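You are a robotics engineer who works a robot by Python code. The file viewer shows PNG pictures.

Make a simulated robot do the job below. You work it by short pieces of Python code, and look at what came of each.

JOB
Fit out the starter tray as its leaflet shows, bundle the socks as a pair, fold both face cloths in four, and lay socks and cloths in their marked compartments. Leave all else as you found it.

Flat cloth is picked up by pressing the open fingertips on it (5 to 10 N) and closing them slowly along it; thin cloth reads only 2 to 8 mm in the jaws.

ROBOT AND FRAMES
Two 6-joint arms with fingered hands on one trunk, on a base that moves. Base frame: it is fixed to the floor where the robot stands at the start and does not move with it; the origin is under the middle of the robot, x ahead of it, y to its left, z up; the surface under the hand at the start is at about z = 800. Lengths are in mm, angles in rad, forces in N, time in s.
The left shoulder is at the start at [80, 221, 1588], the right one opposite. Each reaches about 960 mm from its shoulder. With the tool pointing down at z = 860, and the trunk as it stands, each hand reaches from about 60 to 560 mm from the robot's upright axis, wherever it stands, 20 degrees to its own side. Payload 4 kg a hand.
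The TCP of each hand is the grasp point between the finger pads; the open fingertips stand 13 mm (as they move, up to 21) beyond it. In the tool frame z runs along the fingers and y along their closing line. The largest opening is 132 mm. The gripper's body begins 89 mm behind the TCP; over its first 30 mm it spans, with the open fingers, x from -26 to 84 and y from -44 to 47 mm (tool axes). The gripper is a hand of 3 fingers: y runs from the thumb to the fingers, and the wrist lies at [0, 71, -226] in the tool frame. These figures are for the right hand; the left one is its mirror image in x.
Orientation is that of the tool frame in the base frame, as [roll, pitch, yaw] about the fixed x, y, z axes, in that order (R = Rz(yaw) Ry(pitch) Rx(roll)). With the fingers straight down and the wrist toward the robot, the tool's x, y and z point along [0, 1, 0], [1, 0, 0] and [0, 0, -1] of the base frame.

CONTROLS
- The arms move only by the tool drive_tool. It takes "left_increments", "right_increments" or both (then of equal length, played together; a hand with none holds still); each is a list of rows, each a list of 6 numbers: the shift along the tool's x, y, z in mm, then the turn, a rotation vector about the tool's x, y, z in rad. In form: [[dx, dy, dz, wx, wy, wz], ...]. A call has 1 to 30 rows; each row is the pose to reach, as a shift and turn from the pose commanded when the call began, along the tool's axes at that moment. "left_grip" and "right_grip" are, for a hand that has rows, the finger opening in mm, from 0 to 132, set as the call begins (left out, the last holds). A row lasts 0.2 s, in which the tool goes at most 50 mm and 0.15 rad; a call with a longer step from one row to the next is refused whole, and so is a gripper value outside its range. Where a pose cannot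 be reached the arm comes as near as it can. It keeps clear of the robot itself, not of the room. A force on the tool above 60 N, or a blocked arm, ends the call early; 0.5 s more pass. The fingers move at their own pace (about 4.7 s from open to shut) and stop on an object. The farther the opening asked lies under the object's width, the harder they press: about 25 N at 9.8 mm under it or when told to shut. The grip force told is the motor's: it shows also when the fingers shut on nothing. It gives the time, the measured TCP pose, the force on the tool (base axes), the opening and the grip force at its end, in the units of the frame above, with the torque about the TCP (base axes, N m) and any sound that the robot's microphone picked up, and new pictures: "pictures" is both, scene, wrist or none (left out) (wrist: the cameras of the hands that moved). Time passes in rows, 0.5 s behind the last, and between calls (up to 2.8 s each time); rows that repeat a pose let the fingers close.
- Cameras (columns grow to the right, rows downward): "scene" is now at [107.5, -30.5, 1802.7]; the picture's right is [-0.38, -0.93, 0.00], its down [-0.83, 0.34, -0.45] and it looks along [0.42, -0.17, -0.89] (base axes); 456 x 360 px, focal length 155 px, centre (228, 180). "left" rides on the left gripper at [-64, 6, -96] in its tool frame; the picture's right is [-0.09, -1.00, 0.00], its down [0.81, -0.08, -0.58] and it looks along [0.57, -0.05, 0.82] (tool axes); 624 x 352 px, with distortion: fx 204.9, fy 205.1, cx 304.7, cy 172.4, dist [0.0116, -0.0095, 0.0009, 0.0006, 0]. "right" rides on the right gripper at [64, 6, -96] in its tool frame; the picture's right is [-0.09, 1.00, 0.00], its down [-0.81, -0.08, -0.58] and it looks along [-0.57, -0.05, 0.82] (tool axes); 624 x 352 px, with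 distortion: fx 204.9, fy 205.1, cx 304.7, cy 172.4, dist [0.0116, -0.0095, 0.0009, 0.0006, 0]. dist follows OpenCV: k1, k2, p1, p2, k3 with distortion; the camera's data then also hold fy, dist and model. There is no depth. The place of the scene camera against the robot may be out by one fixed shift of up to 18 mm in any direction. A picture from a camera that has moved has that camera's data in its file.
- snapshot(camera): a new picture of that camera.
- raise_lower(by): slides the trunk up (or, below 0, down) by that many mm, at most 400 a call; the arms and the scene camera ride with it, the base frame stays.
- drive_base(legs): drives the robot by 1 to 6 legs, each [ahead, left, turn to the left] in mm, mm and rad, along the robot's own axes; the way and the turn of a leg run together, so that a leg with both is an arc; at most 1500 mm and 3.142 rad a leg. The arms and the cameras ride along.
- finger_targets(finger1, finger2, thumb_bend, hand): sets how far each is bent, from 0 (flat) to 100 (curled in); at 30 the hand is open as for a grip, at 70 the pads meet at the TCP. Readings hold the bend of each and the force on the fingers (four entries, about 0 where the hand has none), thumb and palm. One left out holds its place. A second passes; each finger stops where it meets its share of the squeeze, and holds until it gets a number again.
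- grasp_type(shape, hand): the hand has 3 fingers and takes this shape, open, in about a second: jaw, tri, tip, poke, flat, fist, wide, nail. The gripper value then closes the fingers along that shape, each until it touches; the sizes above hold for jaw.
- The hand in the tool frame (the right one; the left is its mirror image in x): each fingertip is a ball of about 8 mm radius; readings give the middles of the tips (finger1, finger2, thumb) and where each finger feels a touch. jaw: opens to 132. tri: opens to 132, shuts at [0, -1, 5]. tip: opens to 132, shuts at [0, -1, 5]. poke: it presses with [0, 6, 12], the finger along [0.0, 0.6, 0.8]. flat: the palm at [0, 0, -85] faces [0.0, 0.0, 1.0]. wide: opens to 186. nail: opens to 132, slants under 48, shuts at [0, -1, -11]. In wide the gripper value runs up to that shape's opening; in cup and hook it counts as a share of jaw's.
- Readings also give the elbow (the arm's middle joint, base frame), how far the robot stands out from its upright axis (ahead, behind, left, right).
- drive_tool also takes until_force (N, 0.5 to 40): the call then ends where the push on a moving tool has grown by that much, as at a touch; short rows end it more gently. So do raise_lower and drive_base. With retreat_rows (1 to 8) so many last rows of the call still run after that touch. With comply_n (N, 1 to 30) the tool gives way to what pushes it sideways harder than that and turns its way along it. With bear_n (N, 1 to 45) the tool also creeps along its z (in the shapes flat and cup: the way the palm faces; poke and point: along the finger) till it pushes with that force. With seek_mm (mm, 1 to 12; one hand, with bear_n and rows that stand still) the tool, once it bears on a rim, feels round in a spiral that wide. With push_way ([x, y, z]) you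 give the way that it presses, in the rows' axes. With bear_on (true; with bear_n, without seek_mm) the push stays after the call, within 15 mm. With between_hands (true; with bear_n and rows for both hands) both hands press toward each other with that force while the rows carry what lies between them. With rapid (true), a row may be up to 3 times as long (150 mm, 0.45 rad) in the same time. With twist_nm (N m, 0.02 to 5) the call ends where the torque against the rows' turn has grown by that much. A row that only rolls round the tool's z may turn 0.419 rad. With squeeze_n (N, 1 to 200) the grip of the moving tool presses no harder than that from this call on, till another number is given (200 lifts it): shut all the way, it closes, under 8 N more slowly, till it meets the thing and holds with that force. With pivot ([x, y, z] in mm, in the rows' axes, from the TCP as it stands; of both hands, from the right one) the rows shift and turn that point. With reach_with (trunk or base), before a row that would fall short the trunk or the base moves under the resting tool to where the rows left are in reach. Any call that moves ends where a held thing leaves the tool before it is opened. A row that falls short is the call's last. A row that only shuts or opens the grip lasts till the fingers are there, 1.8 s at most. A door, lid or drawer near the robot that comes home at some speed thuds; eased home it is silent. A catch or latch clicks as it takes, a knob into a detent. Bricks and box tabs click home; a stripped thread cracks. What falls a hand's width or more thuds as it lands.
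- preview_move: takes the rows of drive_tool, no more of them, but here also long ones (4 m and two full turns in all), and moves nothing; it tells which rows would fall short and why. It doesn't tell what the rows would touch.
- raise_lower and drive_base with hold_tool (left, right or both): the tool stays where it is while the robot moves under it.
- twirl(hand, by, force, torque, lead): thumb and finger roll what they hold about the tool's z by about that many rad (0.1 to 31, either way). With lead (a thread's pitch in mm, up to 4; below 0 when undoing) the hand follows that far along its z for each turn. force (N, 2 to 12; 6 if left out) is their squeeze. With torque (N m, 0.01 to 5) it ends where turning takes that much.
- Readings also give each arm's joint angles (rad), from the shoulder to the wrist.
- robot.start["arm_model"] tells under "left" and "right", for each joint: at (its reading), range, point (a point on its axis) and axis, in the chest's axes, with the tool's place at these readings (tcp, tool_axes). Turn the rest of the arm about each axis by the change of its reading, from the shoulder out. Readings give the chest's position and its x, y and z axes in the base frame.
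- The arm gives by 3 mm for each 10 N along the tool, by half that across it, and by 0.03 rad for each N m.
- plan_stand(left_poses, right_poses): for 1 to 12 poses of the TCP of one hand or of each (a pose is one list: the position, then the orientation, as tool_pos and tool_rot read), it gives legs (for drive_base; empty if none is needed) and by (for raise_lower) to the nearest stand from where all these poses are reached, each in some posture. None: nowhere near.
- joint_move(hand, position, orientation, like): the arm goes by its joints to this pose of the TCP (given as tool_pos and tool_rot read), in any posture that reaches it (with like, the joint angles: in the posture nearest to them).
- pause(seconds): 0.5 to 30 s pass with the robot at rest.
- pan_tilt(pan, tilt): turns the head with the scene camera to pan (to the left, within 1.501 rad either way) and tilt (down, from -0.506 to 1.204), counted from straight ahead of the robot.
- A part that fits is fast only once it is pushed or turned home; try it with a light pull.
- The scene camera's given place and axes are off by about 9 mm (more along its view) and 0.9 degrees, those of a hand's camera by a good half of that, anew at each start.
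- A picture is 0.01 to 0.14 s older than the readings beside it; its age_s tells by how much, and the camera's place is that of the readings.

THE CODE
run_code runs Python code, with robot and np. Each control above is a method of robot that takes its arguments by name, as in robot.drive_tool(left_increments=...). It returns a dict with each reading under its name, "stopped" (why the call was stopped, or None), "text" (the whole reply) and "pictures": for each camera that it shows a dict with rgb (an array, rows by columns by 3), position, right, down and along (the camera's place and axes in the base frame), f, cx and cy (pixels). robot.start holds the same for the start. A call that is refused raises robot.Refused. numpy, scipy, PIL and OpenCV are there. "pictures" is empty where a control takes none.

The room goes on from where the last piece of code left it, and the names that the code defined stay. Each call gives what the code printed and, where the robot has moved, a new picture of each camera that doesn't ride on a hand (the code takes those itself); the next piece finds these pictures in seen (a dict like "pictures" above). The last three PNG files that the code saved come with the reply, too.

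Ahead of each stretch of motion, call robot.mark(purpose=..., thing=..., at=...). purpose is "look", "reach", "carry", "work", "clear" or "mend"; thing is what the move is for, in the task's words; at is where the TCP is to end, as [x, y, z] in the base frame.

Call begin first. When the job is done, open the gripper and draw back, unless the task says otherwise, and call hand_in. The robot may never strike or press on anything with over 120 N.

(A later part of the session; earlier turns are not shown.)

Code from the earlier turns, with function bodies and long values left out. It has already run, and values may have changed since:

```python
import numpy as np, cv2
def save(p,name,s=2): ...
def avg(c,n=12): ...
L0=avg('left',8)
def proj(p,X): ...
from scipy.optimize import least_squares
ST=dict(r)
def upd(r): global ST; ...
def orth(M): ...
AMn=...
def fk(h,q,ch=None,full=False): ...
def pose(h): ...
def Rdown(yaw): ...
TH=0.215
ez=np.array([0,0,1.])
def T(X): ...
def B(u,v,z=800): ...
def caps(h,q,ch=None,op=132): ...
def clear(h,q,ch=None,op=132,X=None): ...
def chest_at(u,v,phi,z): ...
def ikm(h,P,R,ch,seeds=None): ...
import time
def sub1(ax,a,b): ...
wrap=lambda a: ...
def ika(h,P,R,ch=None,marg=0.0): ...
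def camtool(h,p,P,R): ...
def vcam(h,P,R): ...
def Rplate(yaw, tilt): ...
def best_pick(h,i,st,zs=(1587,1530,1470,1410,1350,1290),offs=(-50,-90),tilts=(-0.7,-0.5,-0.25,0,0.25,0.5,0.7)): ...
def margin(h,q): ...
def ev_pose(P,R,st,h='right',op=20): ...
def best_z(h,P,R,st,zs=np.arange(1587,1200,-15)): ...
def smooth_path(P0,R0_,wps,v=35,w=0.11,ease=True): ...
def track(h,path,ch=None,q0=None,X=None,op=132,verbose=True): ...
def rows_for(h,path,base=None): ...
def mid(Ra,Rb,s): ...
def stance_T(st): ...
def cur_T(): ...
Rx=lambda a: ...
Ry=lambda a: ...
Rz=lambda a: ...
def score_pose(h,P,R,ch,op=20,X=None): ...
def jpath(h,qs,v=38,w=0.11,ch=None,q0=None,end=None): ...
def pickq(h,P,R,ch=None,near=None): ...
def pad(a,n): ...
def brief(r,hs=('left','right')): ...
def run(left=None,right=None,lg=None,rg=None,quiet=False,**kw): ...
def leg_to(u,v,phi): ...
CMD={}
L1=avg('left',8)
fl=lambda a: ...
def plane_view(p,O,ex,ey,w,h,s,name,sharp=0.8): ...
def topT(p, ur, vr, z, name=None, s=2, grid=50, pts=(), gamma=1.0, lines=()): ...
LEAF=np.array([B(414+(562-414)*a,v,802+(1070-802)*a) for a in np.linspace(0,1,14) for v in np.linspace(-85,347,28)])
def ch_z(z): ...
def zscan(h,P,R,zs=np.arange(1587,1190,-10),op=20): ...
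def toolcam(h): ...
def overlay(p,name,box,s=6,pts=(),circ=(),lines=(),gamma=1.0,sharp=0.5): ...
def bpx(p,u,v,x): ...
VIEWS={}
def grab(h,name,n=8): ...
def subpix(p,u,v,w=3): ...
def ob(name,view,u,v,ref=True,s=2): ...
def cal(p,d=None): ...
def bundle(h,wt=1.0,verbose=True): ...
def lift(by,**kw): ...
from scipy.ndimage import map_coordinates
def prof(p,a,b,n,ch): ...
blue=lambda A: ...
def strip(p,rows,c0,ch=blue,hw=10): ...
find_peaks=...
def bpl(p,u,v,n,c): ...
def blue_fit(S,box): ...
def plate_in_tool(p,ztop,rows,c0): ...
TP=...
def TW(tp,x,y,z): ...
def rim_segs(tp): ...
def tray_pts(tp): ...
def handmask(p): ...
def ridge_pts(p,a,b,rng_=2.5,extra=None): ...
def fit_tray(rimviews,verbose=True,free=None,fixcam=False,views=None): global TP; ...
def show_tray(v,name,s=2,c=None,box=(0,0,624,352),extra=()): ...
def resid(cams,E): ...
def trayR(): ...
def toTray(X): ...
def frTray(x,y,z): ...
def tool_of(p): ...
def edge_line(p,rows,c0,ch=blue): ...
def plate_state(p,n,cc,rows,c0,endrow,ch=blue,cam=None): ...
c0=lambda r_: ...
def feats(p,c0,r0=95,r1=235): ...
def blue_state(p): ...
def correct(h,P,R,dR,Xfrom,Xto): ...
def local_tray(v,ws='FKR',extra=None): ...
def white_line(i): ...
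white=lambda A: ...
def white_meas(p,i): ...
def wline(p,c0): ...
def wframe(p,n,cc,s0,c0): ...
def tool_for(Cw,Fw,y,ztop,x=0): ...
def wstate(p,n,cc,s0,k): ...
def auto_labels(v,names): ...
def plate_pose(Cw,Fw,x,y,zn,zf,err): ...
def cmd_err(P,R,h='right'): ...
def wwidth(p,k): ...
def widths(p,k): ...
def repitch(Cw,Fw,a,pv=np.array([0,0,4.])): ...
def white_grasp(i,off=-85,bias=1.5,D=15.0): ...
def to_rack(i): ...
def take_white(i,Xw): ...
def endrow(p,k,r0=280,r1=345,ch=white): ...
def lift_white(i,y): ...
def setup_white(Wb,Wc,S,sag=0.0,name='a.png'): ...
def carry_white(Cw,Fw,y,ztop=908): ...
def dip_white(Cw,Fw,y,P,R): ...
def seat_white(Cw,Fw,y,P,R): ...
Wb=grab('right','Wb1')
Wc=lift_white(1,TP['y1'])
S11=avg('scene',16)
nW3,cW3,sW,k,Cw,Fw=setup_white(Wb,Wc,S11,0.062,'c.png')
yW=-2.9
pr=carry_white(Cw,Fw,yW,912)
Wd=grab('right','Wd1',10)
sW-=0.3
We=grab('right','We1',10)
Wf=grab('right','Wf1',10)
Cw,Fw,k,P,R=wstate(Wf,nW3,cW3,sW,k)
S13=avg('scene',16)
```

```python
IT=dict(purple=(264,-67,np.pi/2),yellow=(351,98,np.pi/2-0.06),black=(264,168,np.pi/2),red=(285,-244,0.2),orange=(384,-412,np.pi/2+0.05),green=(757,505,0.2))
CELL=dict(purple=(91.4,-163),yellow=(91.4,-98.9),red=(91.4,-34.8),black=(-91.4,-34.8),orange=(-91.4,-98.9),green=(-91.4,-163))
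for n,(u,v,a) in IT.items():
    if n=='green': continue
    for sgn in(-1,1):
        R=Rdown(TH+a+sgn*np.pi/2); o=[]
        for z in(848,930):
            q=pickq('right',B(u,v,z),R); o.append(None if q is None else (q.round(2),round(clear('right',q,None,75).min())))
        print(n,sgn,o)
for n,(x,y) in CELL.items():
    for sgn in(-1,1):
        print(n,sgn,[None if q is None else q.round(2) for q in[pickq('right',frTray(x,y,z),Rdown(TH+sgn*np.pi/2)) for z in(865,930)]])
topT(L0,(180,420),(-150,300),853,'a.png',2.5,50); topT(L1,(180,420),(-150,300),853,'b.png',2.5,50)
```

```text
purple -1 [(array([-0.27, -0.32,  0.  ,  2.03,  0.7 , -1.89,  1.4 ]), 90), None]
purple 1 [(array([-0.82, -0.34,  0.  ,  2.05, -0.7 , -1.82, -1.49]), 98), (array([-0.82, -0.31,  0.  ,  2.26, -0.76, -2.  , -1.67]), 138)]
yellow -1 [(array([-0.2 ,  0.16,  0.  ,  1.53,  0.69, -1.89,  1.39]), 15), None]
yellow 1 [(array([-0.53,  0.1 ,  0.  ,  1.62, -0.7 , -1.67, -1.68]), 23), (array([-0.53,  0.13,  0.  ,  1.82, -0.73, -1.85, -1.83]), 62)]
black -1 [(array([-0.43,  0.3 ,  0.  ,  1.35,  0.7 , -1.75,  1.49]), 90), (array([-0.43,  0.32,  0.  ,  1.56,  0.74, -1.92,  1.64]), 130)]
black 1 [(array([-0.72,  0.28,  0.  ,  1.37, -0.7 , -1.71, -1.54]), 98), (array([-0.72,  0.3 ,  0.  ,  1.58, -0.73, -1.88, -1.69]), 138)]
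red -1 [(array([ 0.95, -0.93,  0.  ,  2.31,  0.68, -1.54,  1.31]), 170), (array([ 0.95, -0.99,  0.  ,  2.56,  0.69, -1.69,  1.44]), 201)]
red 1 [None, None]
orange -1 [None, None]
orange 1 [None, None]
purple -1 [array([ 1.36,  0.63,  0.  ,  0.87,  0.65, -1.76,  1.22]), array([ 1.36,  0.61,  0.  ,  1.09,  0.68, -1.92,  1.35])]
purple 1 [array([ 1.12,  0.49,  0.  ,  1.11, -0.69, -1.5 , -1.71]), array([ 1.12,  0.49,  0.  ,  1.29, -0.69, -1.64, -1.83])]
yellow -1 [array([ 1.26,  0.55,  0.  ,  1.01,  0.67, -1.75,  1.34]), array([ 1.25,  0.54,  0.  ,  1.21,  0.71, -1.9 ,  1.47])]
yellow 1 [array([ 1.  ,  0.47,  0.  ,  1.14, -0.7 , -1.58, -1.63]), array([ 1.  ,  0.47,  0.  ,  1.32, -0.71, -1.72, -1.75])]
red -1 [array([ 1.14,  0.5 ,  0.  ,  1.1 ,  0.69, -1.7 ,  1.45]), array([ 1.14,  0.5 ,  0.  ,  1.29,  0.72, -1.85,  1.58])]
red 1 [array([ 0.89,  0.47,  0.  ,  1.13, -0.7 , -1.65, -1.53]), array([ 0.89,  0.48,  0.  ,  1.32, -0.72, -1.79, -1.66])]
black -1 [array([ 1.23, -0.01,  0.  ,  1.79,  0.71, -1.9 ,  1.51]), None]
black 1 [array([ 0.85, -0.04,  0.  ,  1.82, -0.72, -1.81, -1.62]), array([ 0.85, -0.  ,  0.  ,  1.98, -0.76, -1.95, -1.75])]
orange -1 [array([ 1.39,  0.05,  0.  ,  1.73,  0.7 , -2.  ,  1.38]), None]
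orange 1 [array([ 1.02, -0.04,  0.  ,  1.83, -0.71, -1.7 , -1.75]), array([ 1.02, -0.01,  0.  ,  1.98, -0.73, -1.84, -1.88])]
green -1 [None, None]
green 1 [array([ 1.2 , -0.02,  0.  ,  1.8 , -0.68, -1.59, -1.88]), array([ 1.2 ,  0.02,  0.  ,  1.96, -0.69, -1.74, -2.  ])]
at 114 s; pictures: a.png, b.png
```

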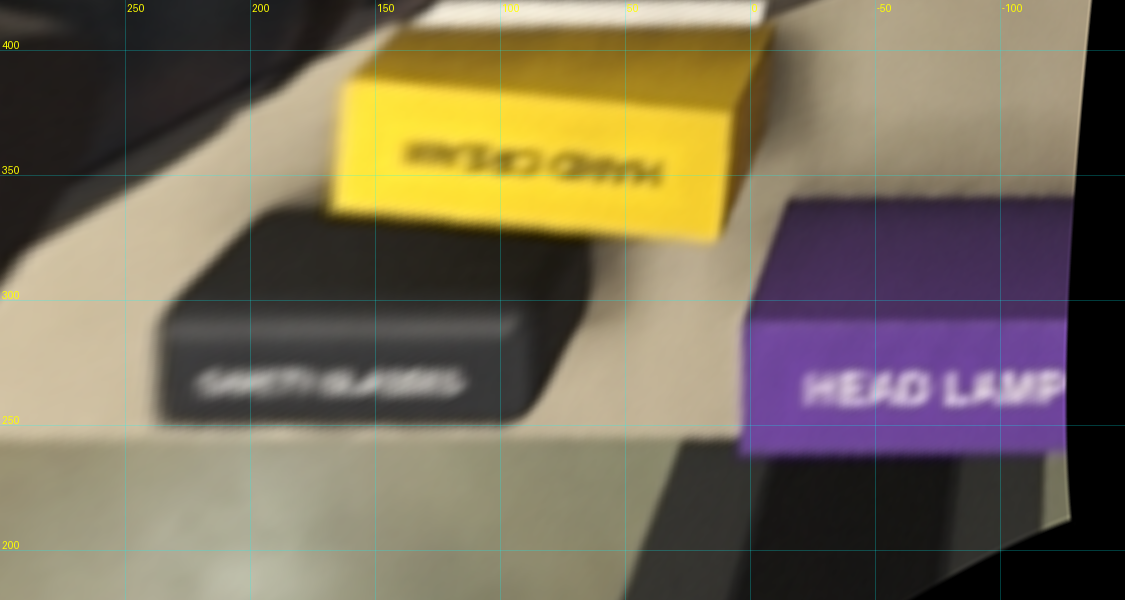

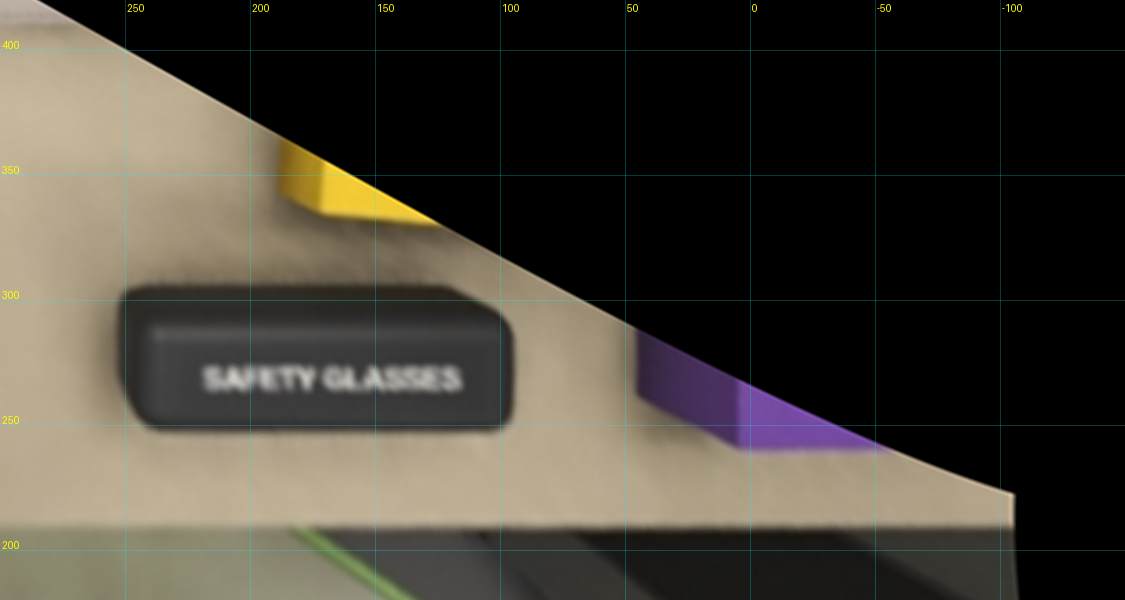

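```python
def fit_rect(p,C,e1,nrm,L,W,rng_=7,name=None,occl=True,sides=(0,1,2,3),iters=3,s=3,mk=None):
    """top face on plane through C with normal nrm; returns centre, long axis, L, W"""
    c=cal(p); C=np.array(C,float); e1=np.array(e1,float); A=cv2.GaussianBlur(p['rgb'].astype(np.float32),(0,0),0.7)
    m=tipmask(p) if occl else np.zeros((352,624),np.uint8); used=[]
    for it in range(iters):
        e1=e1-nrm*(nrm@e1); e1/=np.linalg.norm(e1); e2=np.cross(nrm,e1); rows=[]; used=[]; rr=rng_ if it==0 else 3
        ds=np.arange(-rr,rr+.01,0.2)
        for si,(ax,sg) in enumerate(((1,1),(1,-1),(0,1),(0,-1))):
            if si not in sides: continue
            for t in (np.linspace(-L/2+10,L/2-10,30) if ax==1 else np.linspace(-W/2+9,W/2-9,9)):
                base=C+(t*e1+sg*W/2*e2 if ax==1 else t*e2+sg*L/2*e1); dn=sg*(e2 if ax==1 else e1)
                uv=proj(c,base+ds[:,None]*dn)
                if not np.isfinite(uv).all() or uv[:,0].min()<1 or uv[:,0].max()>622 or uv[:,1].min()<1 or uv[:,1].max()>350: continue
                if m[uv[:,1].astype(int),uv[:,0].astype(int)].any(): continue
                y=np.array([map_coordinates(A[...,k_],[uv[:,1]-.5,uv[:,0]-.5],order=1) for k_ in range(3)])
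                g=np.linalg.norm(np.gradient(cv2.GaussianBlur(y,(9,1),2),axis=1),axis=0)
                pk,_=find_peaks(g,height=max(0.45*g.max(),0.5))
                if not len(pk): continue
                j=pk[0]; rows.append((ax,sg,t,ds[j])); used.append(base+ds[j]*dn)
        def f(x): return np.r_[[(d-(sg*(x[1]+x[2]/100*t)+x[4]/2 if ax==1 else sg*(x[0]-x[2]/100*t)+x[3]/2))/0.4 for ax,sg,t,d in rows],x[0]/30,x[1]/30,x[3]/3,x[4]/4]
        x=least_squares(f,np.zeros(5),loss='cauchy').x
        C=C+x[0]*e1+x[1]*e2; e1=e1+x[2]/100*e2; L+=x[3]; W+=x[4]
    e1/=np.linalg.norm(e1); e2=np.cross(nrm,e1)
    if name:
        cs=[C+a*L/2*e1+b*W/2*e2 for a,b in((1,1),(1,-1),(-1,-1),(-1,1),(1,1))]
        overlay(p,name,(0,0,624,352),2,pts=proj(c,np.array(used)[::2]),lines=[proj(c,np.linspace(cs[i],cs[i+1],12)) for i in range(4)],gamma=0.85)
    print('n',[sum(1 for r_ in rows if r_[:2]==k_) for k_ in((1,1),(1,-1),(0,1),(0,-1))],end=' ')
    return C,e1,L,W
def tipmask(p):
    h=p['h']; t=toolcam(h); t['h']=h; t=cal(t); m=np.zeros((352,624),np.uint8)
    for tip in p['tips']:
        sg=np.sign(tip[1]) if abs(tip[1])>1 else 1; a=abs(tip[1]); f=np.clip((a-8)/66,0,1.4)
        k1=np.array([tip[0],sg*(27+ (75-27)*f),-10-8*f]); k2=np.array([tip[0],sg*(42+(68-42)*f),-44-4*f]); k3=np.array([tip[0],sg*38,-88])
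        ch=[tip,k1,k2,k3]
        for i in range(3):
            for s_ in np.linspace(0,1,10):
                X=ch[i]+s_*(ch[i+1]-ch[i]); d=(X-t['position'])@t['along']; uv=proj(t,X)[0]
                if d>10 and np.isfinite(uv).all() and np.abs(uv).max()<2000: cv2.circle(m,(int(uv[0]),int(uv[1])),int((10+2*i+2*s_)*205/d*1.1),1,-1)
    return m
IT.update(purple=(266,-73,np.pi/2),yellow=(357,88,np.pi/2-0.08),black=(269,167,np.pi/2))
TI=0.15
def item_R(a,sgn=-1,t=TI): return Rplate(TH+a+sgn*np.pi/2,t)
for n in('purple','yellow','black','red'):
    u,v,a=IT[n]; print(n,[zscan('right',B(u,v,z),item_R(a),[1431,1470,1500]) for z in(850,930)])
for n in('purple','yellow','red','black','orange'): print(n,[zscan('right',frTray(*CELL[n],z),item_R(0),[1431,1470,1500]) for z in(868,925)])
```

```text
purple [['1431:c114 e2.10 w0.21', '1470:c114 e1.98 w0.29', '1500:c114 e1.88 w0.36'], ['1431:c152 e2.31 w0.03', '1470:c152 e2.21 w0.12', '1500:c152 e2.13 w0.18']]
yellow [['1431:c33 e1.66 w0.20', '1470:c33 e1.55 w0.28', '1500:c33 e1.45 w0.35'], ['1431:c72 e1.86 w0.03', '1470:c72 e1.77 w0.11', '1500:c72 e1.69 w0.17']]
black [['1431:c111 e1.48 w0.33', '1470:c111 e1.36 w0.42', '1500:c111 e1.25 w0.49'], ['1431:c149 e1.68 w0.17', '1470:c149 e1.59 w0.25', '1500:c149 e1.51 w0.31']]
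red [['1431:c184 e2.31 w0.43', '1470:c184 e2.19 w0.49', '1500:c184 e2.09 w0.53'], ['1431:c212 e2.56 w0.30', '1470:c212 e2.44 w0.37', '1500:c212 e2.35 w0.41']]
purple [['1431:c282 e1.07 w0.27', '1470:c292 e0.92 w0.37', '1500:c305 e0.76 w0.46'], ['1431:c282 e1.24 w0.14', '1470:c290 e1.13 w0.23', '1500:c300 e1.03 w0.30']]
yellow [['1431:c255 e1.19 w0.31', '1470:c260 e1.05 w0.40', '1500:c267 e0.92 w0.48'], ['1431:c256 e1.35 w0.18', '1470:c261 e1.25 w0.27', '1500:c267 e1.15 w0.33']]
red [['1431:c224 e1.27 w0.36', '1470:c227 e1.14 w0.45', '1500:c231 e1.02 w0.53'], ['1431:c226 e1.42 w0.24', '1470:c229 e1.32 w0.32', '1500:c234 e1.23 w0.39']]
black [['1431:c218 e1.88 w0.20', '1470:c218 e1.77 w0.28', '1500:c218 e1.68 w0.35'], ['1431:c208 e2.02 w0.08', '1470:c208 e1.93 w0.16', '1500:c208 e1.85 w0.23']]
orange [['1431:c269 e1.82 w0.09', '1470:c275 e1.71 w0.18', '1500:c278 e1.62 w0.24'], ['1470:c270 e1.86 w0.05', '1500:c270 e1.79 w0.12']]
at 114 s; pictures: none, as the robot has not moved
```

```python
Pc,Rc=CMD['right']
robot.mark(purpose='clear',thing='white divider',at=fl(Pc+[0,0,70]))
r=run(right=[(Pc+[0,0,0.5],Rc)],rg=16,quiet=True)
r=lift(70)
def check(h,pr,op=76,cmin=20):
    w=track(h,pr,op=op); assert w and w['clear']>cmin
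    pv=robot.preview_move(**{h+'_increments':rows_for(h,pr[:30])})['text']
    if not pv.startswith('every'): print(pv[:600]); raise Exception('preview')
def pre_item(n,z=925,fwd=12,sgn=-1):
    u,v,a=IT[n]; R=item_R(a,sgn); d=R[:,0]*[1,1,0]; return B(u,v,z)+fwd*d/np.linalg.norm(d),R
Pp,Rp=pre_item('purple'); Pc,Rc=CMD['right']
pr=smooth_path(Pc,Rc,[(B(430,-235,925),mid(Rc,Rp,0.5)),(Pp,Rp)],v=36,w=0.12); check('right',pr)
robot.mark(purpose='reach',thing='purple head lamp box',at=fl(B(266,-73,850)))
r=run(right=pr,rg=76)
def see_item(n,ztop=853,L=155,W=52,name='a.png'):
    p=grab('right','I_'+n); u,v,a=IT[n]
    C,e1,L,W=fit_rect(p,B(u,v,ztop),[np.cos(TH+a),np.sin(TH+a),0],ez,L,W,name=name)
    a=np.arctan2(e1[1],e1[0])-TH; print(n,T(C).round(1),'ang',round(a,3),'L,W',round(L,1),round(W,1)); return p,C,a,L,W
pI,C,a,L,W=see_item('purple')
```

```text
right 15 rows {'clear': 96.3, 'marg': 0.2, 'jump': 0.23} end q [-0.22 -0.39  0.    2.09  0.72 -1.81  1.27]
right hand would fall short: row 7, 8, 9, 10, 11, 12, 13, 14, 15 (row 7: the arm would meet the robot's body; short by 10.0 mm and 0.052 rad; another posture of the arm reaches the last pose; with reach_with the robot looks for a place from which the rows are in reach)
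right fingertips at the last pose, as now bent (base frame): [[286.0, 13.0, 919.0], [291.0, -10.0, 916.0], [256.0, -6.0, 919.0]]
Traceback (most recent call last):
  File "code87", line 13, in <module>
    pr=smooth_path(Pc,Rc,[(B(430,-235,925),mid(Rc,Rp,0.5)),(Pp,Rp)],v=36,w=0.12); check('right',pr)
                                                                                  ~~~~~^^^^^^^^^^^^
  File "code87", line 9, in check
    if not pv.startswith('every'): print(pv[:600]); raise Exception('preview')
                                                    ^^^^^^^^^^^^^^^^^^^^^^^^^^
Exception: preview
at 117 s; pictures: scene
```

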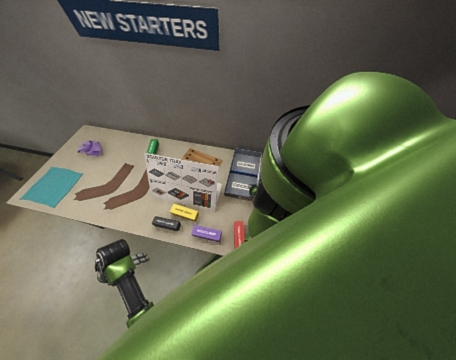

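```python
import re
def probe(h,qs):
    path=[fk(h,q) for q in qs]; t=robot.preview_move(**{h+'_increments':rows_for(h,path)})['text']
    if t.startswith('every'): return None,''
    m=re.search(r'row (\d+).*?\(row \d+: ([^;]*)',t); return int(m.group(1))-1,m.group(2)
q0=np.array(ST['right_joint angles']); BOUND={}
for q1 in(1.7,1.4,1.1,0.8,0.5,0.2,-0.1,-0.4,-0.7,-1.0,-1.3):
    qa=np.array([q0[0],0.3,0,1.5,0.7,-1.5,1.0]); qb=qa.copy(); qb[0]=q1
    pre=[0.5*(q0+qa),qa]+[qa+(qb-qa)*s for s in np.linspace(0,1,9)[1:]]
    q2s=np.arange(0.2,-1.11,-0.1); qs=pre+[np.array([q1,a,0,min(2.3,1.75-0.7*a),0.7,-1.5,1.0]) for a in q2s]
    try: i,why=probe('right',qs)
    except Exception as e: print(q1,e); continue
    print(q1,None if i is None else (round(q2s[i-len(pre)],2) if i>=len(pre) else 'pre%d'%i),why)
```

```text
1.7 -1.1 joint 1 at its end (1 is at the shoulder)
1.4 -1.1 joint 1 at its end (1 is at the shoulder)
1.1 -0.6 the arm would meet the robot's body
0.8 -0.5 the arm would meet the robot's body
0.5 -0.5 the arm would meet the robot's body
0.2 -0.7 the arm would meet the robot's body
-0.1 None 
-0.4 -1.1 the arm can't take that pose from this posture
-0.7 pre9 the arm would meet the other arm
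-1.0 pre8 the arm would meet the other arm
-1.3 pre8 the arm would meet the other arm
at 117 s; pictures: scene
```

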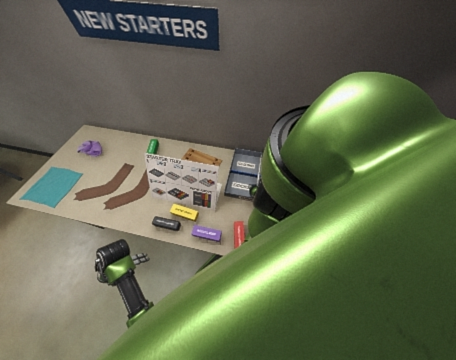

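```python
def body_marg(q): return q[1]-np.interp(q[0],[-0.3,-0.1,0.2,0.5,0.8,1.1,1.4,1.6],[-1.1,-0.95,-0.62,-0.44,-0.44,-0.52,-0.8,-1.0])
def sc2(h,P,R,ch,op=76,X=None):
    best=-9;bq=None
    for q in ika(h,P,R,ch,-0.3):
        if q[5]>0: continue
        rg=AMn[h]['rg']; mg=np.minimum(q-rg[:,0],rg[:,1]-q)
        s=min(mg[5]/0.12,(q[3]-0.21)/0.35,mg[3]/0.1,mg[0]/0.15,mg[6]/0.12,mg[4]/0.15,body_marg(q)/0.08)
        if s>best: best=s;bq=q
    return best,bq
t0=time.time(); out=[]
for u0 in(20,-30,-80):
 for v0 in(-260,-180,-100,-20,60):
  for phi in(0,0.3,0.6,0.95):
    res={}
    for n in('purple','yellow','red','orange','black'):
        u,v,a=IT[n]; best=(-9,)
        for sgn,sg2 in((-1,-1),(1,1),(1,-1),(-1,1)):
          for t in(0.2,):
            t_=t*(1 if sg2==-1 else -1)
            for z in(1560,1500,1440,1380):
                ch=chest_at(u0,v0,phi,z); s=9
                for P,R in[(frTray(*CELL[n],870),item_R(0,sg2,t_)),(frTray(*CELL[n],920),item_R(0,sg2,t_)),(B(u,v,850),item_R(a,sgn,t_)),(B(u,v,920),item_R(a,sgn,t_))]:
                    s=min(s,sc2('right',P,R,ch)[0])
                    if s<best[0]: break
                if s>best[0]: best=(round(float(s),1),sgn,sg2,z)
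        res[n]=best
    out.append(((u0,v0,phi),res))
out.sort(key=lambda a:-min(x[0] for x in a[1].values()))
for o_ in out[:8]: print(o_)
print(time.time()-t0)
```

```text
((20, -260, 0.3), {'purple': (2.1, 1, 1, 1380), 'yellow': (2.3, 1, 1, 1380), 'red': (1.8, -1, -1, 1440), 'orange': (3.0, 1, -1, 1560), 'black': (1.9, -1, -1, 1380)})
((20, -260, 0), {'purple': (0.8, 1, -1, 1380), 'yellow': (0.9, -1, -1, 1380), 'red': (0.8, -1, -1, 1380), 'orange': (2.5, 1, -1, 1500), 'black': (0.9, 1, 1, 1440)})
((20, -20, 0.3), {'purple': (1.0, 1, 1, 1440), 'yellow': (2.2, 1, 1, 1380), 'red': (0.8, 1, -1, 1440), 'orange': (3.5, 1, 1, 1500), 'black': (3.6, 1, 1, 1500)})
((-30, -260, 0.3), {'purple': (1.3, 1, 1, 1380), 'yellow': (1.3, 1, -1, 1380), 'red': (0.8, -1, -1, 1380), 'orange': (2.3, 1, -1, 1560), 'black': (1.7, -1, -1, 1380)})
((20, -100, 0.6), {'purple': (1.5, 1, 1, 1500), 'yellow': (2.6, 1, 1, 1440), 'red': (0.7, 1, 1, 1500), 'orange': (2.0, 1, -1, 1560), 'black': (3.7, 1, 1, 1500)})
((-30, -100, 0.6), {'purple': (1.2, 1, 1, 1440), 'yellow': (2.3, 1, 1, 1380), 'red': (0.7, 1, 1, 1440), 'orange': (2.3, 1, -1, 1560), 'black': (3.7, 1, 1, 1500)})
((20, -100, 0.3), {'purple': (1.6, 1, 1, 1440), 'yellow': (2.4, 1, 1, 1380), 'red': (0.6, 1, 1, 1500), 'orange': (2.2, 1, 1, 1560), 'black': (3.5, 1, 1, 1500)})
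((20, -180, 0), {'purple': (0.9, 1, 1, 1380), 'yellow': (0.8, 1, 1, 1380), 'red': (0.5, -1, -1, 1380), 'orange': (2.0, 1, 1, 1560), 'black': (1.9, -1, -1, 1440)})
5.677241802215576
at 117 s; pictures: none, as the robot has not moved
```

```python
for phi in(0.3,0.42):
  print('phi',phi)
  for n in('purple','yellow','red','orange','black'):
    u,v,a=IT[n]; line=[]
    for sgn,sg2 in((-1,-1),(1,-1)):
        for z in(1500,1440,1400):
            ch=chest_at(20,-254,phi,z); t_=0.2
            ss=[sc2('right',P,R,ch) for P,R in[(B(u,v,850),item_R(a,sgn,t_)),(B(u,v,925),item_R(a,sgn,t_)),(frTray(*CELL[n],870),item_R(0,sg2,t_)),(frTray(*CELL[n],920),item_R(0,sg2,t_))]]
            line.append('%d/%d: %s q7 %s'%(sgn,z,[round(float(s[0]),1) for s in ss],None if ss[0][1] is None else round(ss[0][1][6],1)))
    print(n,' | '.join(line))
```

```text
phi 0.3
purple -1/1500: [2.5, 1.1, -9.0, 1.5] q7 1.0 | -1/1440: [1.4, 0.1, 1.6, 2.2] q7 1.2 | -1/1400: [0.7, -0.6, 2.1, 2.5] q7 1.2 | 1/1500: [3.2, 1.8, -9.0, 1.5] q7 -1.7 | 1/1440: [2.1, 0.8, 1.6, 2.2] q7 -1.8 | 1/1400: [1.4, 0.1, 2.1, 2.5] q7 -1.9
yellow -1/1500: [1.6, 2.6, 0.5, 1.7] q7 0.9 | -1/1440: [2.4, 1.5, 1.8, 2.3] q7 1.1 | -1/1400: [2.1, 0.8, 2.3, 2.7] q7 1.2 | 1/1500: [-9.0, 1.7, 0.5, 1.7] q7 None | 1/1440: [1.4, 2.3, 1.8, 2.3] q7 -1.7 | 1/1400: [2.0, 1.9, 2.3, 2.7] q7 -1.8
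red -1/1500: [5.1, 3.4, 0.6, 1.7] q7 2.0 | -1/1440: [3.8, 1.6, 1.8, 2.4] q7 2.1 | -1/1400: [2.6, 0.5, 2.3, 2.7] q7 2.1 | 1/1500: [-1.2, -9.0, 0.6, 1.7] q7 -0.9 | 1/1440: [-9.0, -9.0, 1.8, 2.4] q7 None | 1/1400: [-9.0, -9.0, 2.3, 2.7] q7 None
orange -1/1500: [-1.9, -9.0, 3.7, 3.5] q7 -0.1 | -1/1440: [-9.0, -9.0, 3.3, 2.4] q7 None | -1/1400: [-9.0, -9.0, 2.6, 1.7] q7 None | 1/1500: [3.4, 2.4, 3.7, 3.5] q7 -2.6 | 1/1440: [2.6, 1.7, 3.3, 2.4] q7 -2.7 | 1/1400: [2.1, 0.8, 2.6, 1.7] q7 -2.7
black -1/1500: [-9.0, 1.7, 3.7, 4.1] q7 None | -1/1440: [1.5, 2.4, 4.2, 3.2] q7 1.1 | -1/1400: [2.0, 2.0, 3.4, 2.5] q7 1.2 | 1/1500: [-9.0, -9.0, 3.7, 4.1] q7 None | 1/1440: [-9.0, 0.6, 4.2, 3.2] q7 None | 1/1400: [-9.0, 1.4, 3.4, 2.5] q7 None
phi 0.42
purple -1/1500: [2.6, 1.3, 1.0, 1.9] q7 1.1 | -1/1440: [1.5, 0.2, 2.0, 2.5] q7 1.2 | -1/1400: [0.8, -0.5, 2.4, 2.5] q7 1.3 | 1/1500: [2.9, 1.5, 1.0, 1.9] q7 -1.7 | 1/1440: [1.8, 0.4, 2.0, 2.5] q7 -1.8 | 1/1400: [1.0, -0.2, 2.4, 2.5] q7 -1.9
yellow -1/1500: [2.1, 2.4, 1.3, 2.1] q7 1.0 | -1/1440: [2.7, 1.3, 2.2, 2.7] q7 1.1 | -1/1400: [1.9, 0.7, 2.6, 3.0] q7 1.2 | 1/1500: [0.8, 2.1, 1.3, 2.1] q7 -1.5 | 1/1440: [1.9, 2.1, 2.2, 2.7] q7 -1.7 | 1/1400: [2.4, 1.5, 2.6, 3.0] q7 -1.8
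red -1/1500: [5.2, 3.0, 1.4, 2.1] q7 2.0 | -1/1440: [3.5, 1.3, 2.3, 2.7] q7 2.1 | -1/1400: [2.3, 0.1, 2.6, 3.0] q7 2.1 | 1/1500: [-1.3, -9.0, 1.4, 2.1] q7 -0.8 | 1/1440: [-9.0, -9.0, 2.3, 2.7] q7 None | 1/1400: [-9.0, -9.0, 2.6, 3.0] q7 None
orange -1/1500: [-1.9, -9.0, 3.8, 3.2] q7 -0.2 | -1/1440: [-9.0, -9.0, 3.0, 2.1] q7 None | -1/1400: [-9.0, -9.0, 2.3, 1.4] q7 None | 1/1500: [2.1, 1.5, 3.8, 3.2] q7 -2.6 | 1/1440: [1.6, 1.4, 3.0, 2.1] q7 -2.7 | 1/1400: [1.4, 0.3, 2.3, 1.4] q7 -2.8
black -1/1500: [1.0, 2.2, 3.9, 4.1] q7 1.0 | -1/1440: [2.0, 2.5, 3.9, 2.9] q7 1.2 | -1/1400: [2.5, 1.8, 3.1, 2.2] q7 1.3 | 1/1500: [-9.0, -9.0, 3.9, 4.1] q7 None | 1/1440: [-9.0, 1.4, 3.9, 2.9] q7 None | 1/1400: [0.8, 1.9, 3.1, 2.2] q7 -1.6
at 117 s; pictures: none, as the robot has not moved
```

```python
TI=0.2
def item_R(a,sgn=-1,t=None): return Rplate(TH+a+sgn*np.pi/2,TI if t is None else t)
o,Rb=cur_T(); PLc=pose('left')[0]
Ppark=o+Rb@np.array([230,420,PLc[2]+20]); Rpark=Rb@Rdown(-np.pi/2+0.7)
qp=pickq('left',Ppark,Rpark); print(qp); pl=jpath('left',[qp]); check('left',pl,132)
Pc,Rc=CMD['right']; P1=B(560,-270,925); R1_=item_R(0.3)
pr=smooth_path(Pc,Rc,[(P1,R1_)],v=30,w=0.09); check('right',pr)
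for phi in np.linspace(0.965,0.42,6):
    ch=chest_at(20,-254,phi,1500); s,q=sc2('right',P1,R1_,ch); print(round(phi,2),round(s,1),q.round(2),round(clear('right',q,ch,76).min()))
robot.mark(purpose='reach',thing='purple head lamp box',at=fl(B(266,-73,850)))
r=run(left=pl,right=pr,rg=76)
```

```text
[ 0.639 -0.36   0.     2.159 -0.718 -1.783 -1.677]
left 8 rows {'clear': 348.15, 'marg': 0.21, 'jump': 0.11} end q [ 0.64 -0.36  0.    2.16 -0.72 -1.78 -1.68]
right 9 rows {'clear': 132.11, 'marg': 0.19, 'jump': 0.09} end q [ 1.09 -0.24  0.    1.97  0.73 -1.82  1.23]
0.96 1.5 [ 1.1  -0.23  0.    1.97  0.73 -1.83  1.23] 132
0.86 2.0 [ 0.9  -0.22  0.    1.96  0.73 -1.77  1.29] 132
0.75 2.4 [ 0.72 -0.19  0.    1.93  0.73 -1.72  1.35] 132
0.64 2.7 [ 0.54 -0.15  0.    1.9   0.73 -1.68  1.4 ] 132
0.53 3.0 [ 0.38 -0.11  0.    1.85  0.72 -1.65  1.45] 132
0.42 3.3 [ 0.22 -0.05  0.    1.8   0.72 -1.62  1.48] 132
t=119.7 stopped=None chest z=1501
 left pos [-227.   131.6  948.4] rpy [3.14  0.    1.873] F [ 0.2  0.8 -0.2] M [-0.12  0.03  0.02] w 131.8 gf 0.0 q [ 0.65 -0.36  0.    2.15 -0.71 -1.76 -1.68]
 right pos [ 604.9 -144.7  922.8] rpy [-3.14  -0.202  0.515] F [ 0.1 -0.1  0. ] M [ 0.02  0.03 -0.01] w 75.7 gf 0.0 q [ 1.11 -0.25  0.    1.98  0.73 -1.82  1.21]
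 >> left joints allow a turn about the tool's z of: [0.175, -0.349] | right joints allow a turn about the tool's z of: [1.222, -0.349]
at 120 s; pictures: scene
```

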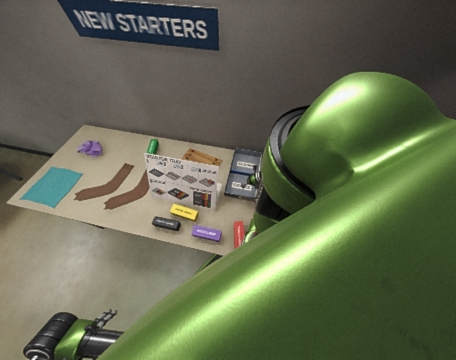

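```python
r=upd(robot.drive_base(legs=[leg_to(20,-250,0.42)],hold_tool='right')); CMD={}; brief(r); print(ST['robot x, y, heading'],T(np.r_[ST['robot x, y, heading'][:2],0]))
assert r['stopped'] is None
def pre_item(n,z=925,fwd=12,sgn=-1):
    u,v,a=IT[n]; R=item_R(a,sgn); d=R[:,0]*[1,1,0]; return B(u,v,z)+fwd*d/np.linalg.norm(d),R
def see_item(n,ztop=853,L=155,W=52,name='a.png'):
    p=grab('right','I_'+n); u,v,a=IT[n]
    C,e1,L,W=fit_rect(p,B(u,v,ztop),[np.cos(TH+a),np.sin(TH+a),0],ez,L,W,name=name)
    a=np.arctan2(e1[1],e1[0])-TH; print(n,T(C).round(1),'ang',round(a,3),'L,W',round(L,1),round(W,1)); return p,C,a,L,W
Pp,Rp=pre_item('purple'); Pc,Rc=pose('right')
pr=smooth_path(Pc,Rc,[(B(385,-190,925),mid(Rc,Rp,0.55)),(Pp,Rp)],v=36,w=0.12); check('right',pr)
r=run(right=pr)
pI,C,a,L,W=see_item('purple')
```

```text
t=124.8 stopped=None chest z=1501
 left pos [ 14.  239.5 948. ] rpy [3.14  0.    1.318] F [-0.2  0.2 -1. ] M [-0.02  0.    0.  ] w 131.8 gf 0.1 q [ 0.65 -0.36  0.    2.15 -0.71 -1.76 -1.68]
 right pos [ 606.2 -149.3  923.1] rpy [ 3.138 -0.199  0.507] F [ 0.9 -0.3  0.1] M [0.05 0.12 0.01] w 75.7 gf 0.0 q [ 0.23 -0.07  0.    1.81  0.71 -1.62  1.47]
[76.1, -240.6, 0.627] [  23.017 -251.296    0.   ]
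right 12 rows {'clear': 96.18, 'marg': 0.16, 'jump': 0.12} end q [-0.7  -0.08  0.    1.83  0.74 -1.85  1.21]
t=127.9 stopped=None chest z=1501
 right pos [272.3  -2.8 925.3] rpy [ 3.142 -0.204  1.787] F [ 0.2 -1.   0.1] M [ 0.16  0.02 -0.04] w 75.7 gf 0.0 q [-0.71 -0.09  0.    1.84  0.74 -1.84  1.22]
 >> right joints allow a turn about the tool's z of: [1.745, -0.175]
n [30, 30, 9, 9] purple [264.2 -74.8 853. ] ang 1.576 L,W 159.4 53.0
at 128 s; pictures: scene, a.png
```

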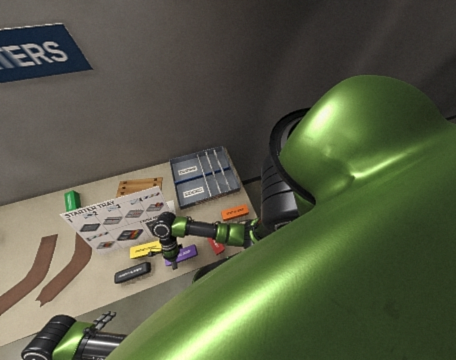

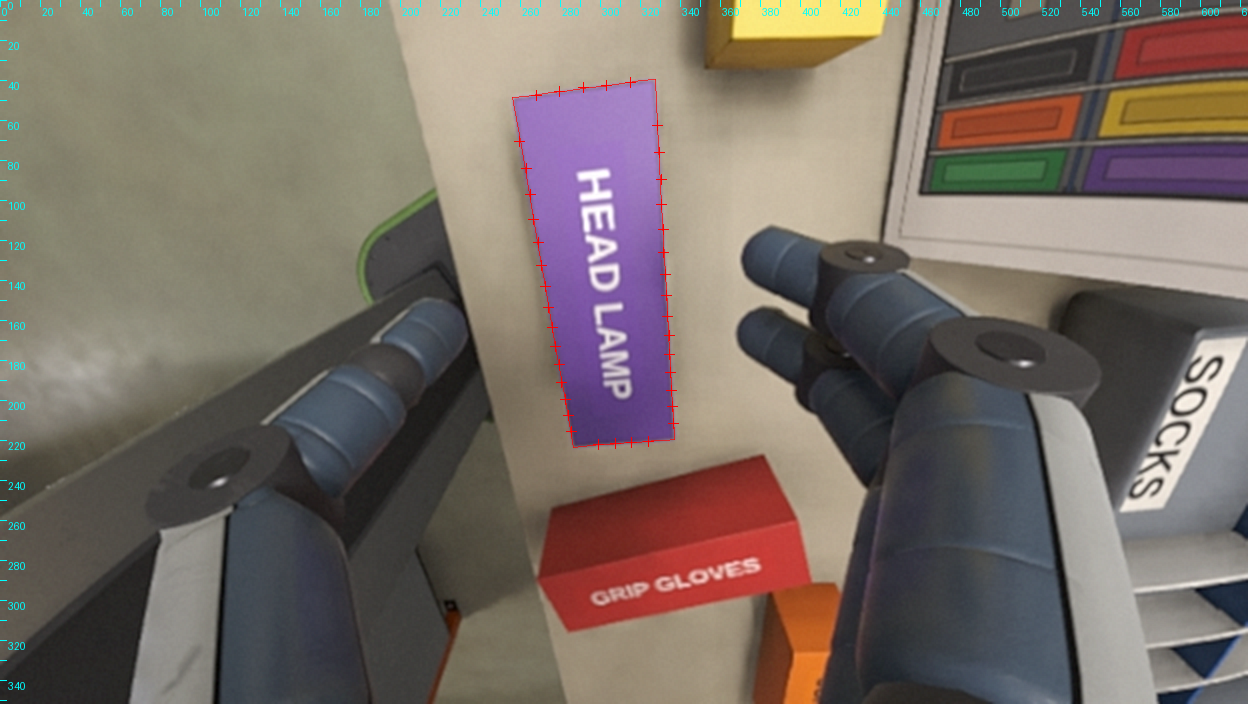

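```python
def grip_item(n,C,a,depth=9,sq=8,sgn=-1,op=None):
    R=item_R(a,sgn); Pg=C-[0,0,depth]-4.5*R[:,2]; P,Rm=pose('right'); Pc,Rc=CMD['right']; e=Pc-P
    Pg=Pg+e*[1,1,0.5]
    robot.mark(purpose='reach',thing=NAMES[n],at=fl(Pg))
    pr=smooth_path(Pc,Rc,[(Pg+[0,0,25],R),(Pg,R)],v=24,w=0.08)
    r=run(right=pr,rg=op,quiet=True); assert r['stopped'] is None and max(ST['right_finger forces'])<1.5, r['text']
    p0=grab('right','J_'+n,3)
    r=run(right=[(Pg,R)],rg=0,squeeze_n=sq)
    if ST['right_grasp_force']<0.7*sq: r=run(right=[(Pg,R)]*3)
    print(ST['right_finger forces'],ST['right_fingertips'])
    P,Rm=tool_of(grab('right','K_'+n,4)); e1=np.array([np.cos(TH+a),np.sin(TH+a),0]); e1=e1*np.sign(e1@Rm[:,0])
    return dict(n=n,C=Rm.T@(C-P),e1=Rm.T@e1,up=Rm.T@ez)
NAMES=dict(purple='purple head lamp box',yellow='yellow hand cream box',red='red gloves box',black='black safety glasses case',orange='orange ear plugs box',green='green plasters box')
def item_pose(H,x,y,ztop,sg2=-1):
    """tool pose that puts the held top centre at tray (x,y,ztop), level, along the tray"""
    F=np.c_[H['e1'],np.cross(H['up'],H['e1']),H['up']]; R=trayR()@(np.eye(3) if sg2==-1 else Rz(np.pi))@orth(F).T
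    return frTray(x,y,ztop)-R@H['C'],R
def remeasure(H,L,W,name='a.png'):
    p=grab('right','M_'+H['n']); P,R=tool_of(p)
    C,e1,L2,W2=fit_rect(p,P+R@H['C'],R@H['e1'],R@H['up'],L,W,rng_=5,name=name)
    Cn=R.T@(C-P); en=R.T@e1; print('in hand shift',(Cn-H['C']).round(1),'turn',np.cross(H['e1'],en).round(3),'L,W',round(L2,1),round(W2,1),'tray',toTray(C).round(1),'yaw',round(np.arctan(toTray(C+e1)[1]-toTray(C)[1]),3))
    H['C']=Cn; H['e1']=en; return p,P,R
H=grip_item('purple',C,a)
save(VIEWS['K_purple'],'a.png',2)
```

```text
t=131.2 stopped=None chest z=1501
 right pos [274.6 -17.2 848.5] rpy [ 3.142 -0.203  1.787] F [ 0.2 -0.7  0.1] M [ 0.11  0.02 -0.04] w 48.0 gf 7.8 q [-0.7  -0.12  0.    1.64  0.7  -1.68  1.06]
 >> right joints allow a turn about the tool's z of: [1.745, -0.873]
[3.5, 3.2, 0.1, 0.1, 6.7, 0.0] [[12.0, 31.6, 5.4], [-11.0, 31.3, 4.5], [-0.8, -32.9, 4.0]]
at 131 s; pictures: scene, a.png
```

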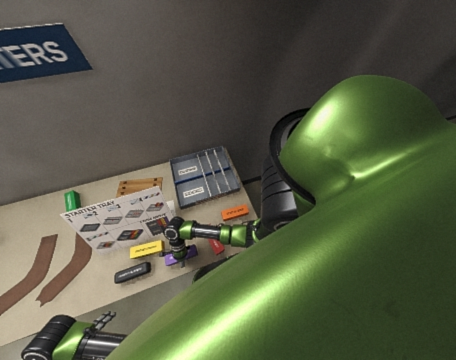

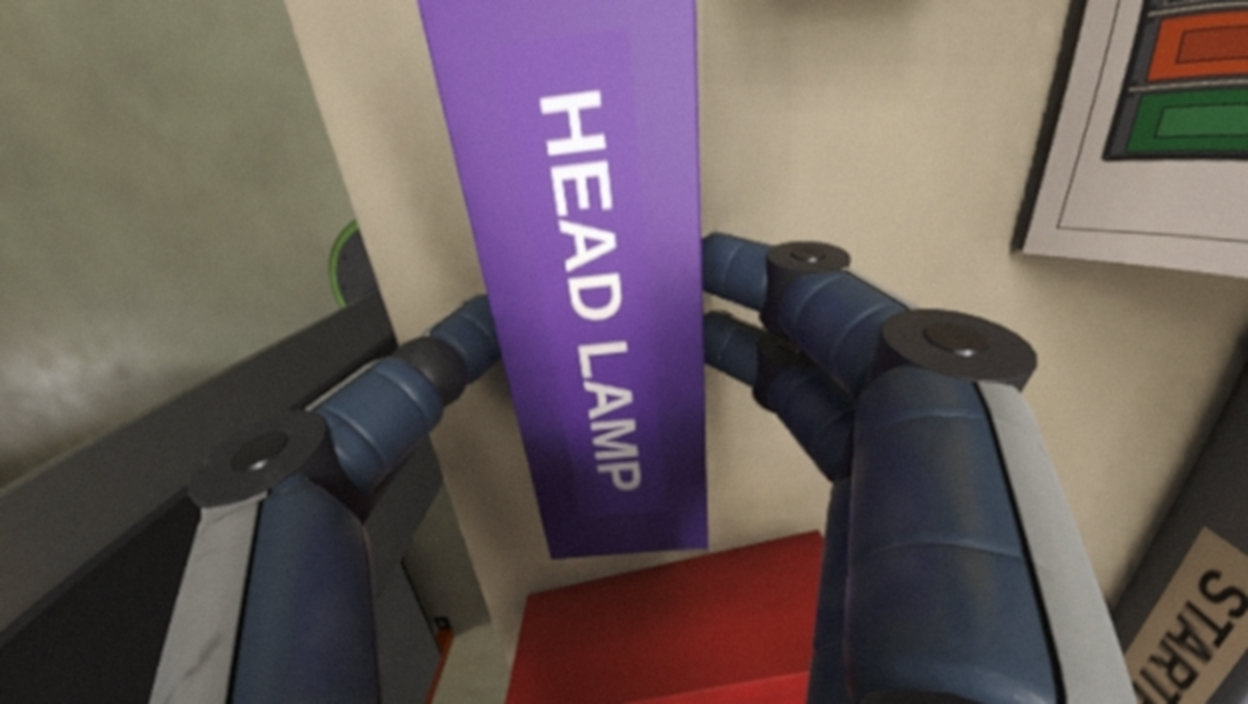

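```python
def check_height(n,C,a,L,W):
    Cj,e1,Lj,Wj=fit_rect(VIEWS['J_'+n],C,[np.cos(TH+a),np.sin(TH+a),0],ez,L,W,rng_=5)
    h1=VIEWS['I_'+n]['position'][2]-C[2]; h2=VIEWS['J_'+n]['position'][2]-C[2]
    dz=(Wj-W)/(Wj/h2-W/h1); print('W far',round(W,2),'near',round(Wj,2),'-> top z',round(C[2]+dz,1),'W',round(W*(1-dz/h1),1)); return dz
dz=check_height('purple',C,a,L,W)
def carry_item(H,via,zc=928,sg2=-1,cmin=15):
    n=H['n']; Pc,Rc=CMD['right']; Pt,Rt=item_pose(H,*CELL[n],922,sg2)
    robot.mark(purpose='carry',thing=NAMES[n],at=fl(Pt-[0,0,45]))
    wp=[(np.r_[Pc[:2],zc-12],Rc)]+[(B(u,v,zc),mid(Rc,Rt,s)) for u,v,s in via]+[(Pt,Rt)]
    pr=[(Pc+[0,0,4],Rc)]+smooth_path(Pc+[0,0,4],Rc,wp,v=36,w=0.10); check('right',pr,55,cmin)
    box=np.array([[a_*82,b_*28,c_] for a_ in(-1,0,1) for b_ in(-1,1) for c_ in(0,-52)]); F=np.c_[H['e1'],np.cross(H['up'],H['e1']),H['up']]
    cl=min(np.linalg.norm((P+(H['C']+box@F.T)@R.T)[:,None]-LEAF[None],axis=2).min() for P,R in pr[3:]); print('box-leaflet',round(cl)); assert cl>cmin
    F0=np.array(ST['right_force']); r=run(right=pr); print('load',np.array(ST['right_force'])-F0,ST['right_finger forces']); return r
r=carry_item(H,[(385,-225,0.35),(600,-380,0.8)])
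pM,P,R=remeasure(H,L,W); show_tray('M_purple','b.png',2)
```

```text
n [30, 29, 0, 9] W far 52.97 near 53.78 -> top z 856.5 W 51.9
right 23 rows {'clear': 100.7, 'marg': 0.07, 'jump': 0.19} end q [ 0.62  0.6   0.    0.86  0.73 -1.47  1.21]
box-leaflet 62
t=137.1 stopped=None chest z=1501
 right pos [ 876.  -288.9  917.3] rpy [-3.14  -0.204  0.213] F [ 0.  -0.2 -1.2] M [ 0.03 -0.01 -0.02] w 47.6 gf 8.5 q [ 0.63  0.57  0.    0.92  0.73 -1.49  1.22]
 >> right joints allow a turn about the tool's z of: [1.571, -4.538]
load [-0.2  0.5 -1.3] [3.8, 3.4, 0.0, 0.1, 7.1, 0.0]
n [26, 20, 0, 9] in hand shift [-2.7  0.4 -0.6] turn [ 0.001  0.    -0.003] L,W 159.4 53.2 tray [  88.8 -162.2  921.9] yaw 0.001
at 137 s; pictures: scene, a.png, b.png
```

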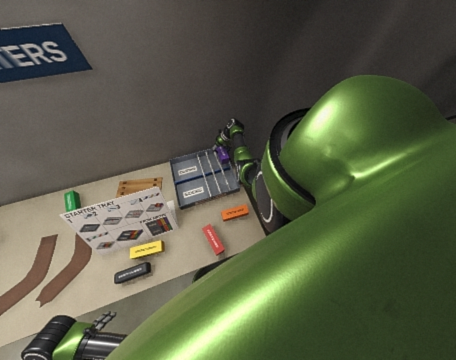

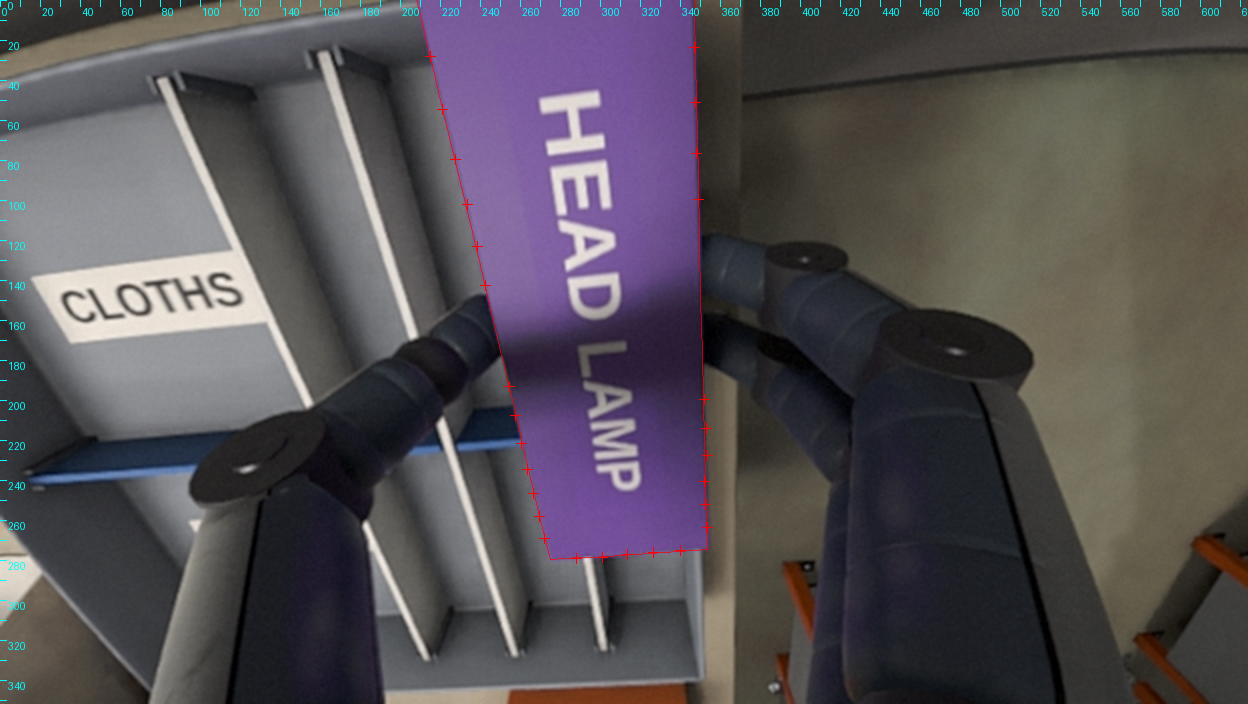

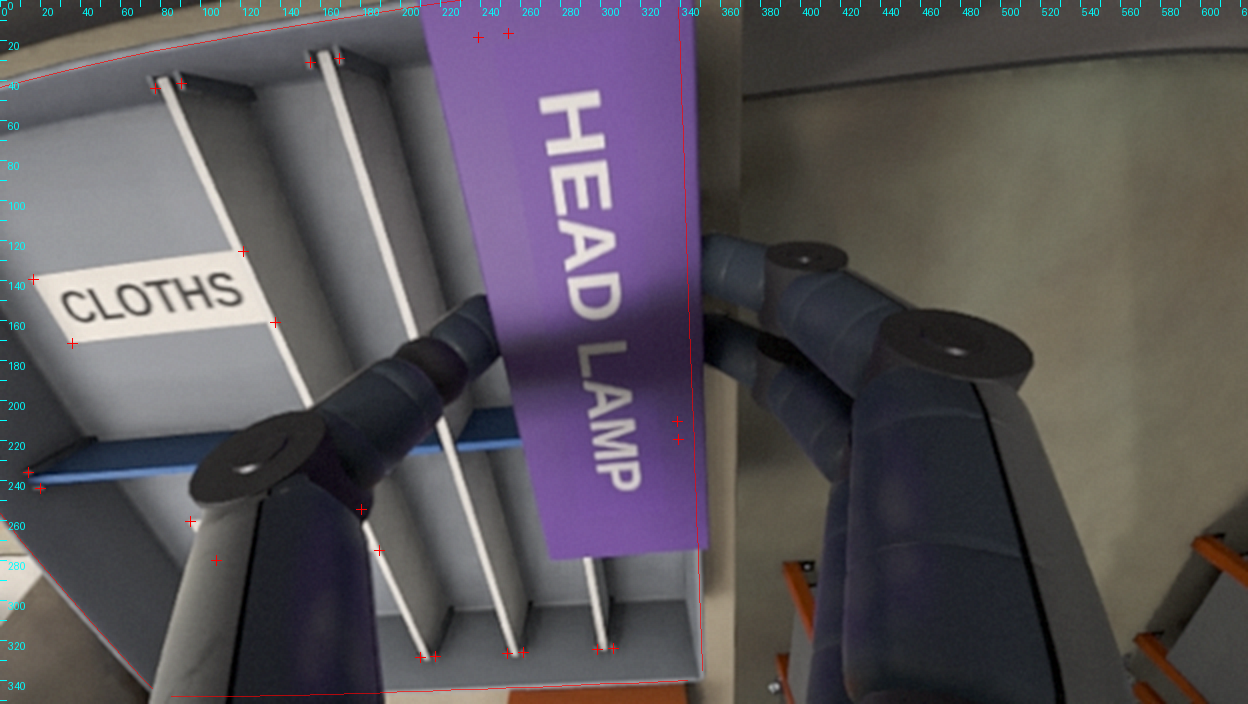

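```python
def put_item(H,P,R,ztcp,sg2=-1,dx=0.0,op=None,dy=0.0):
    n=H['n']; e=cmd_err(P,R); x,y=CELL[n]
    Pt,Rt=item_pose(H,x+dx,y+dy,900,sg2); Pt=Pt+e[0]; Rt=e[1]@Rt; z0=CMD['right'][0][2]; zt=ztcp+e[0][2]
    at=lambda z:(np.r_[Pt[:2],z],Rt)
    r=run(right=[at(z0-3),at(z0-8)]+[at(z) for z in np.linspace(z0-8,zt,max(2,int((z0-8-zt)/5)+1))[1:]],until_force=3); print(ST['right_finger forces'])
    return r
def release(H,op,up=50):
    Pc,Rc=CMD['right'] or pose('right')
    robot.mark(purpose='clear',thing=NAMES[H['n']],at=fl(Pc+[0,0,up]))
    r=run(right=[(Pc,Rc)],rg=op); return r
r=put_item(H,P,R,875,dx=-1.5)
if r['stopped'] is None: r=release(H,60)
pN=grab('right','N_purple',4); show_tray('N_purple','a.png',2)
```

```text
t=139.4 stopped=None chest z=1501
 right pos [ 877.5 -289.1  876.8] rpy [-3.142 -0.204  0.213] F [0.  0.  0.7] M [-0.03  0.03  0.  ] w 47.6 gf 8.0 q [ 0.63  0.63  0.    0.69  0.74 -1.36  1.11]
 >> right joints allow a turn about the tool's z of: [1.571, -0.349]
[3.8, 5.9, 0.0, 0.0, 7.5, 0.1]
t=140.7 stopped=None chest z=1501
 right pos [ 877.4 -289.6  875.2] rpy [-3.142 -0.202  0.213] F [0.6 0.2 0.1] M [-0.03  0.09 -0.01] w 60.1 gf 0.1 q [ 0.63  0.64  0.    0.68  0.74 -1.36  1.11]
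 >> right joints allow a turn about the tool's z of: [1.571, -0.349]
at 141 s; pictures: scene, a.png
```

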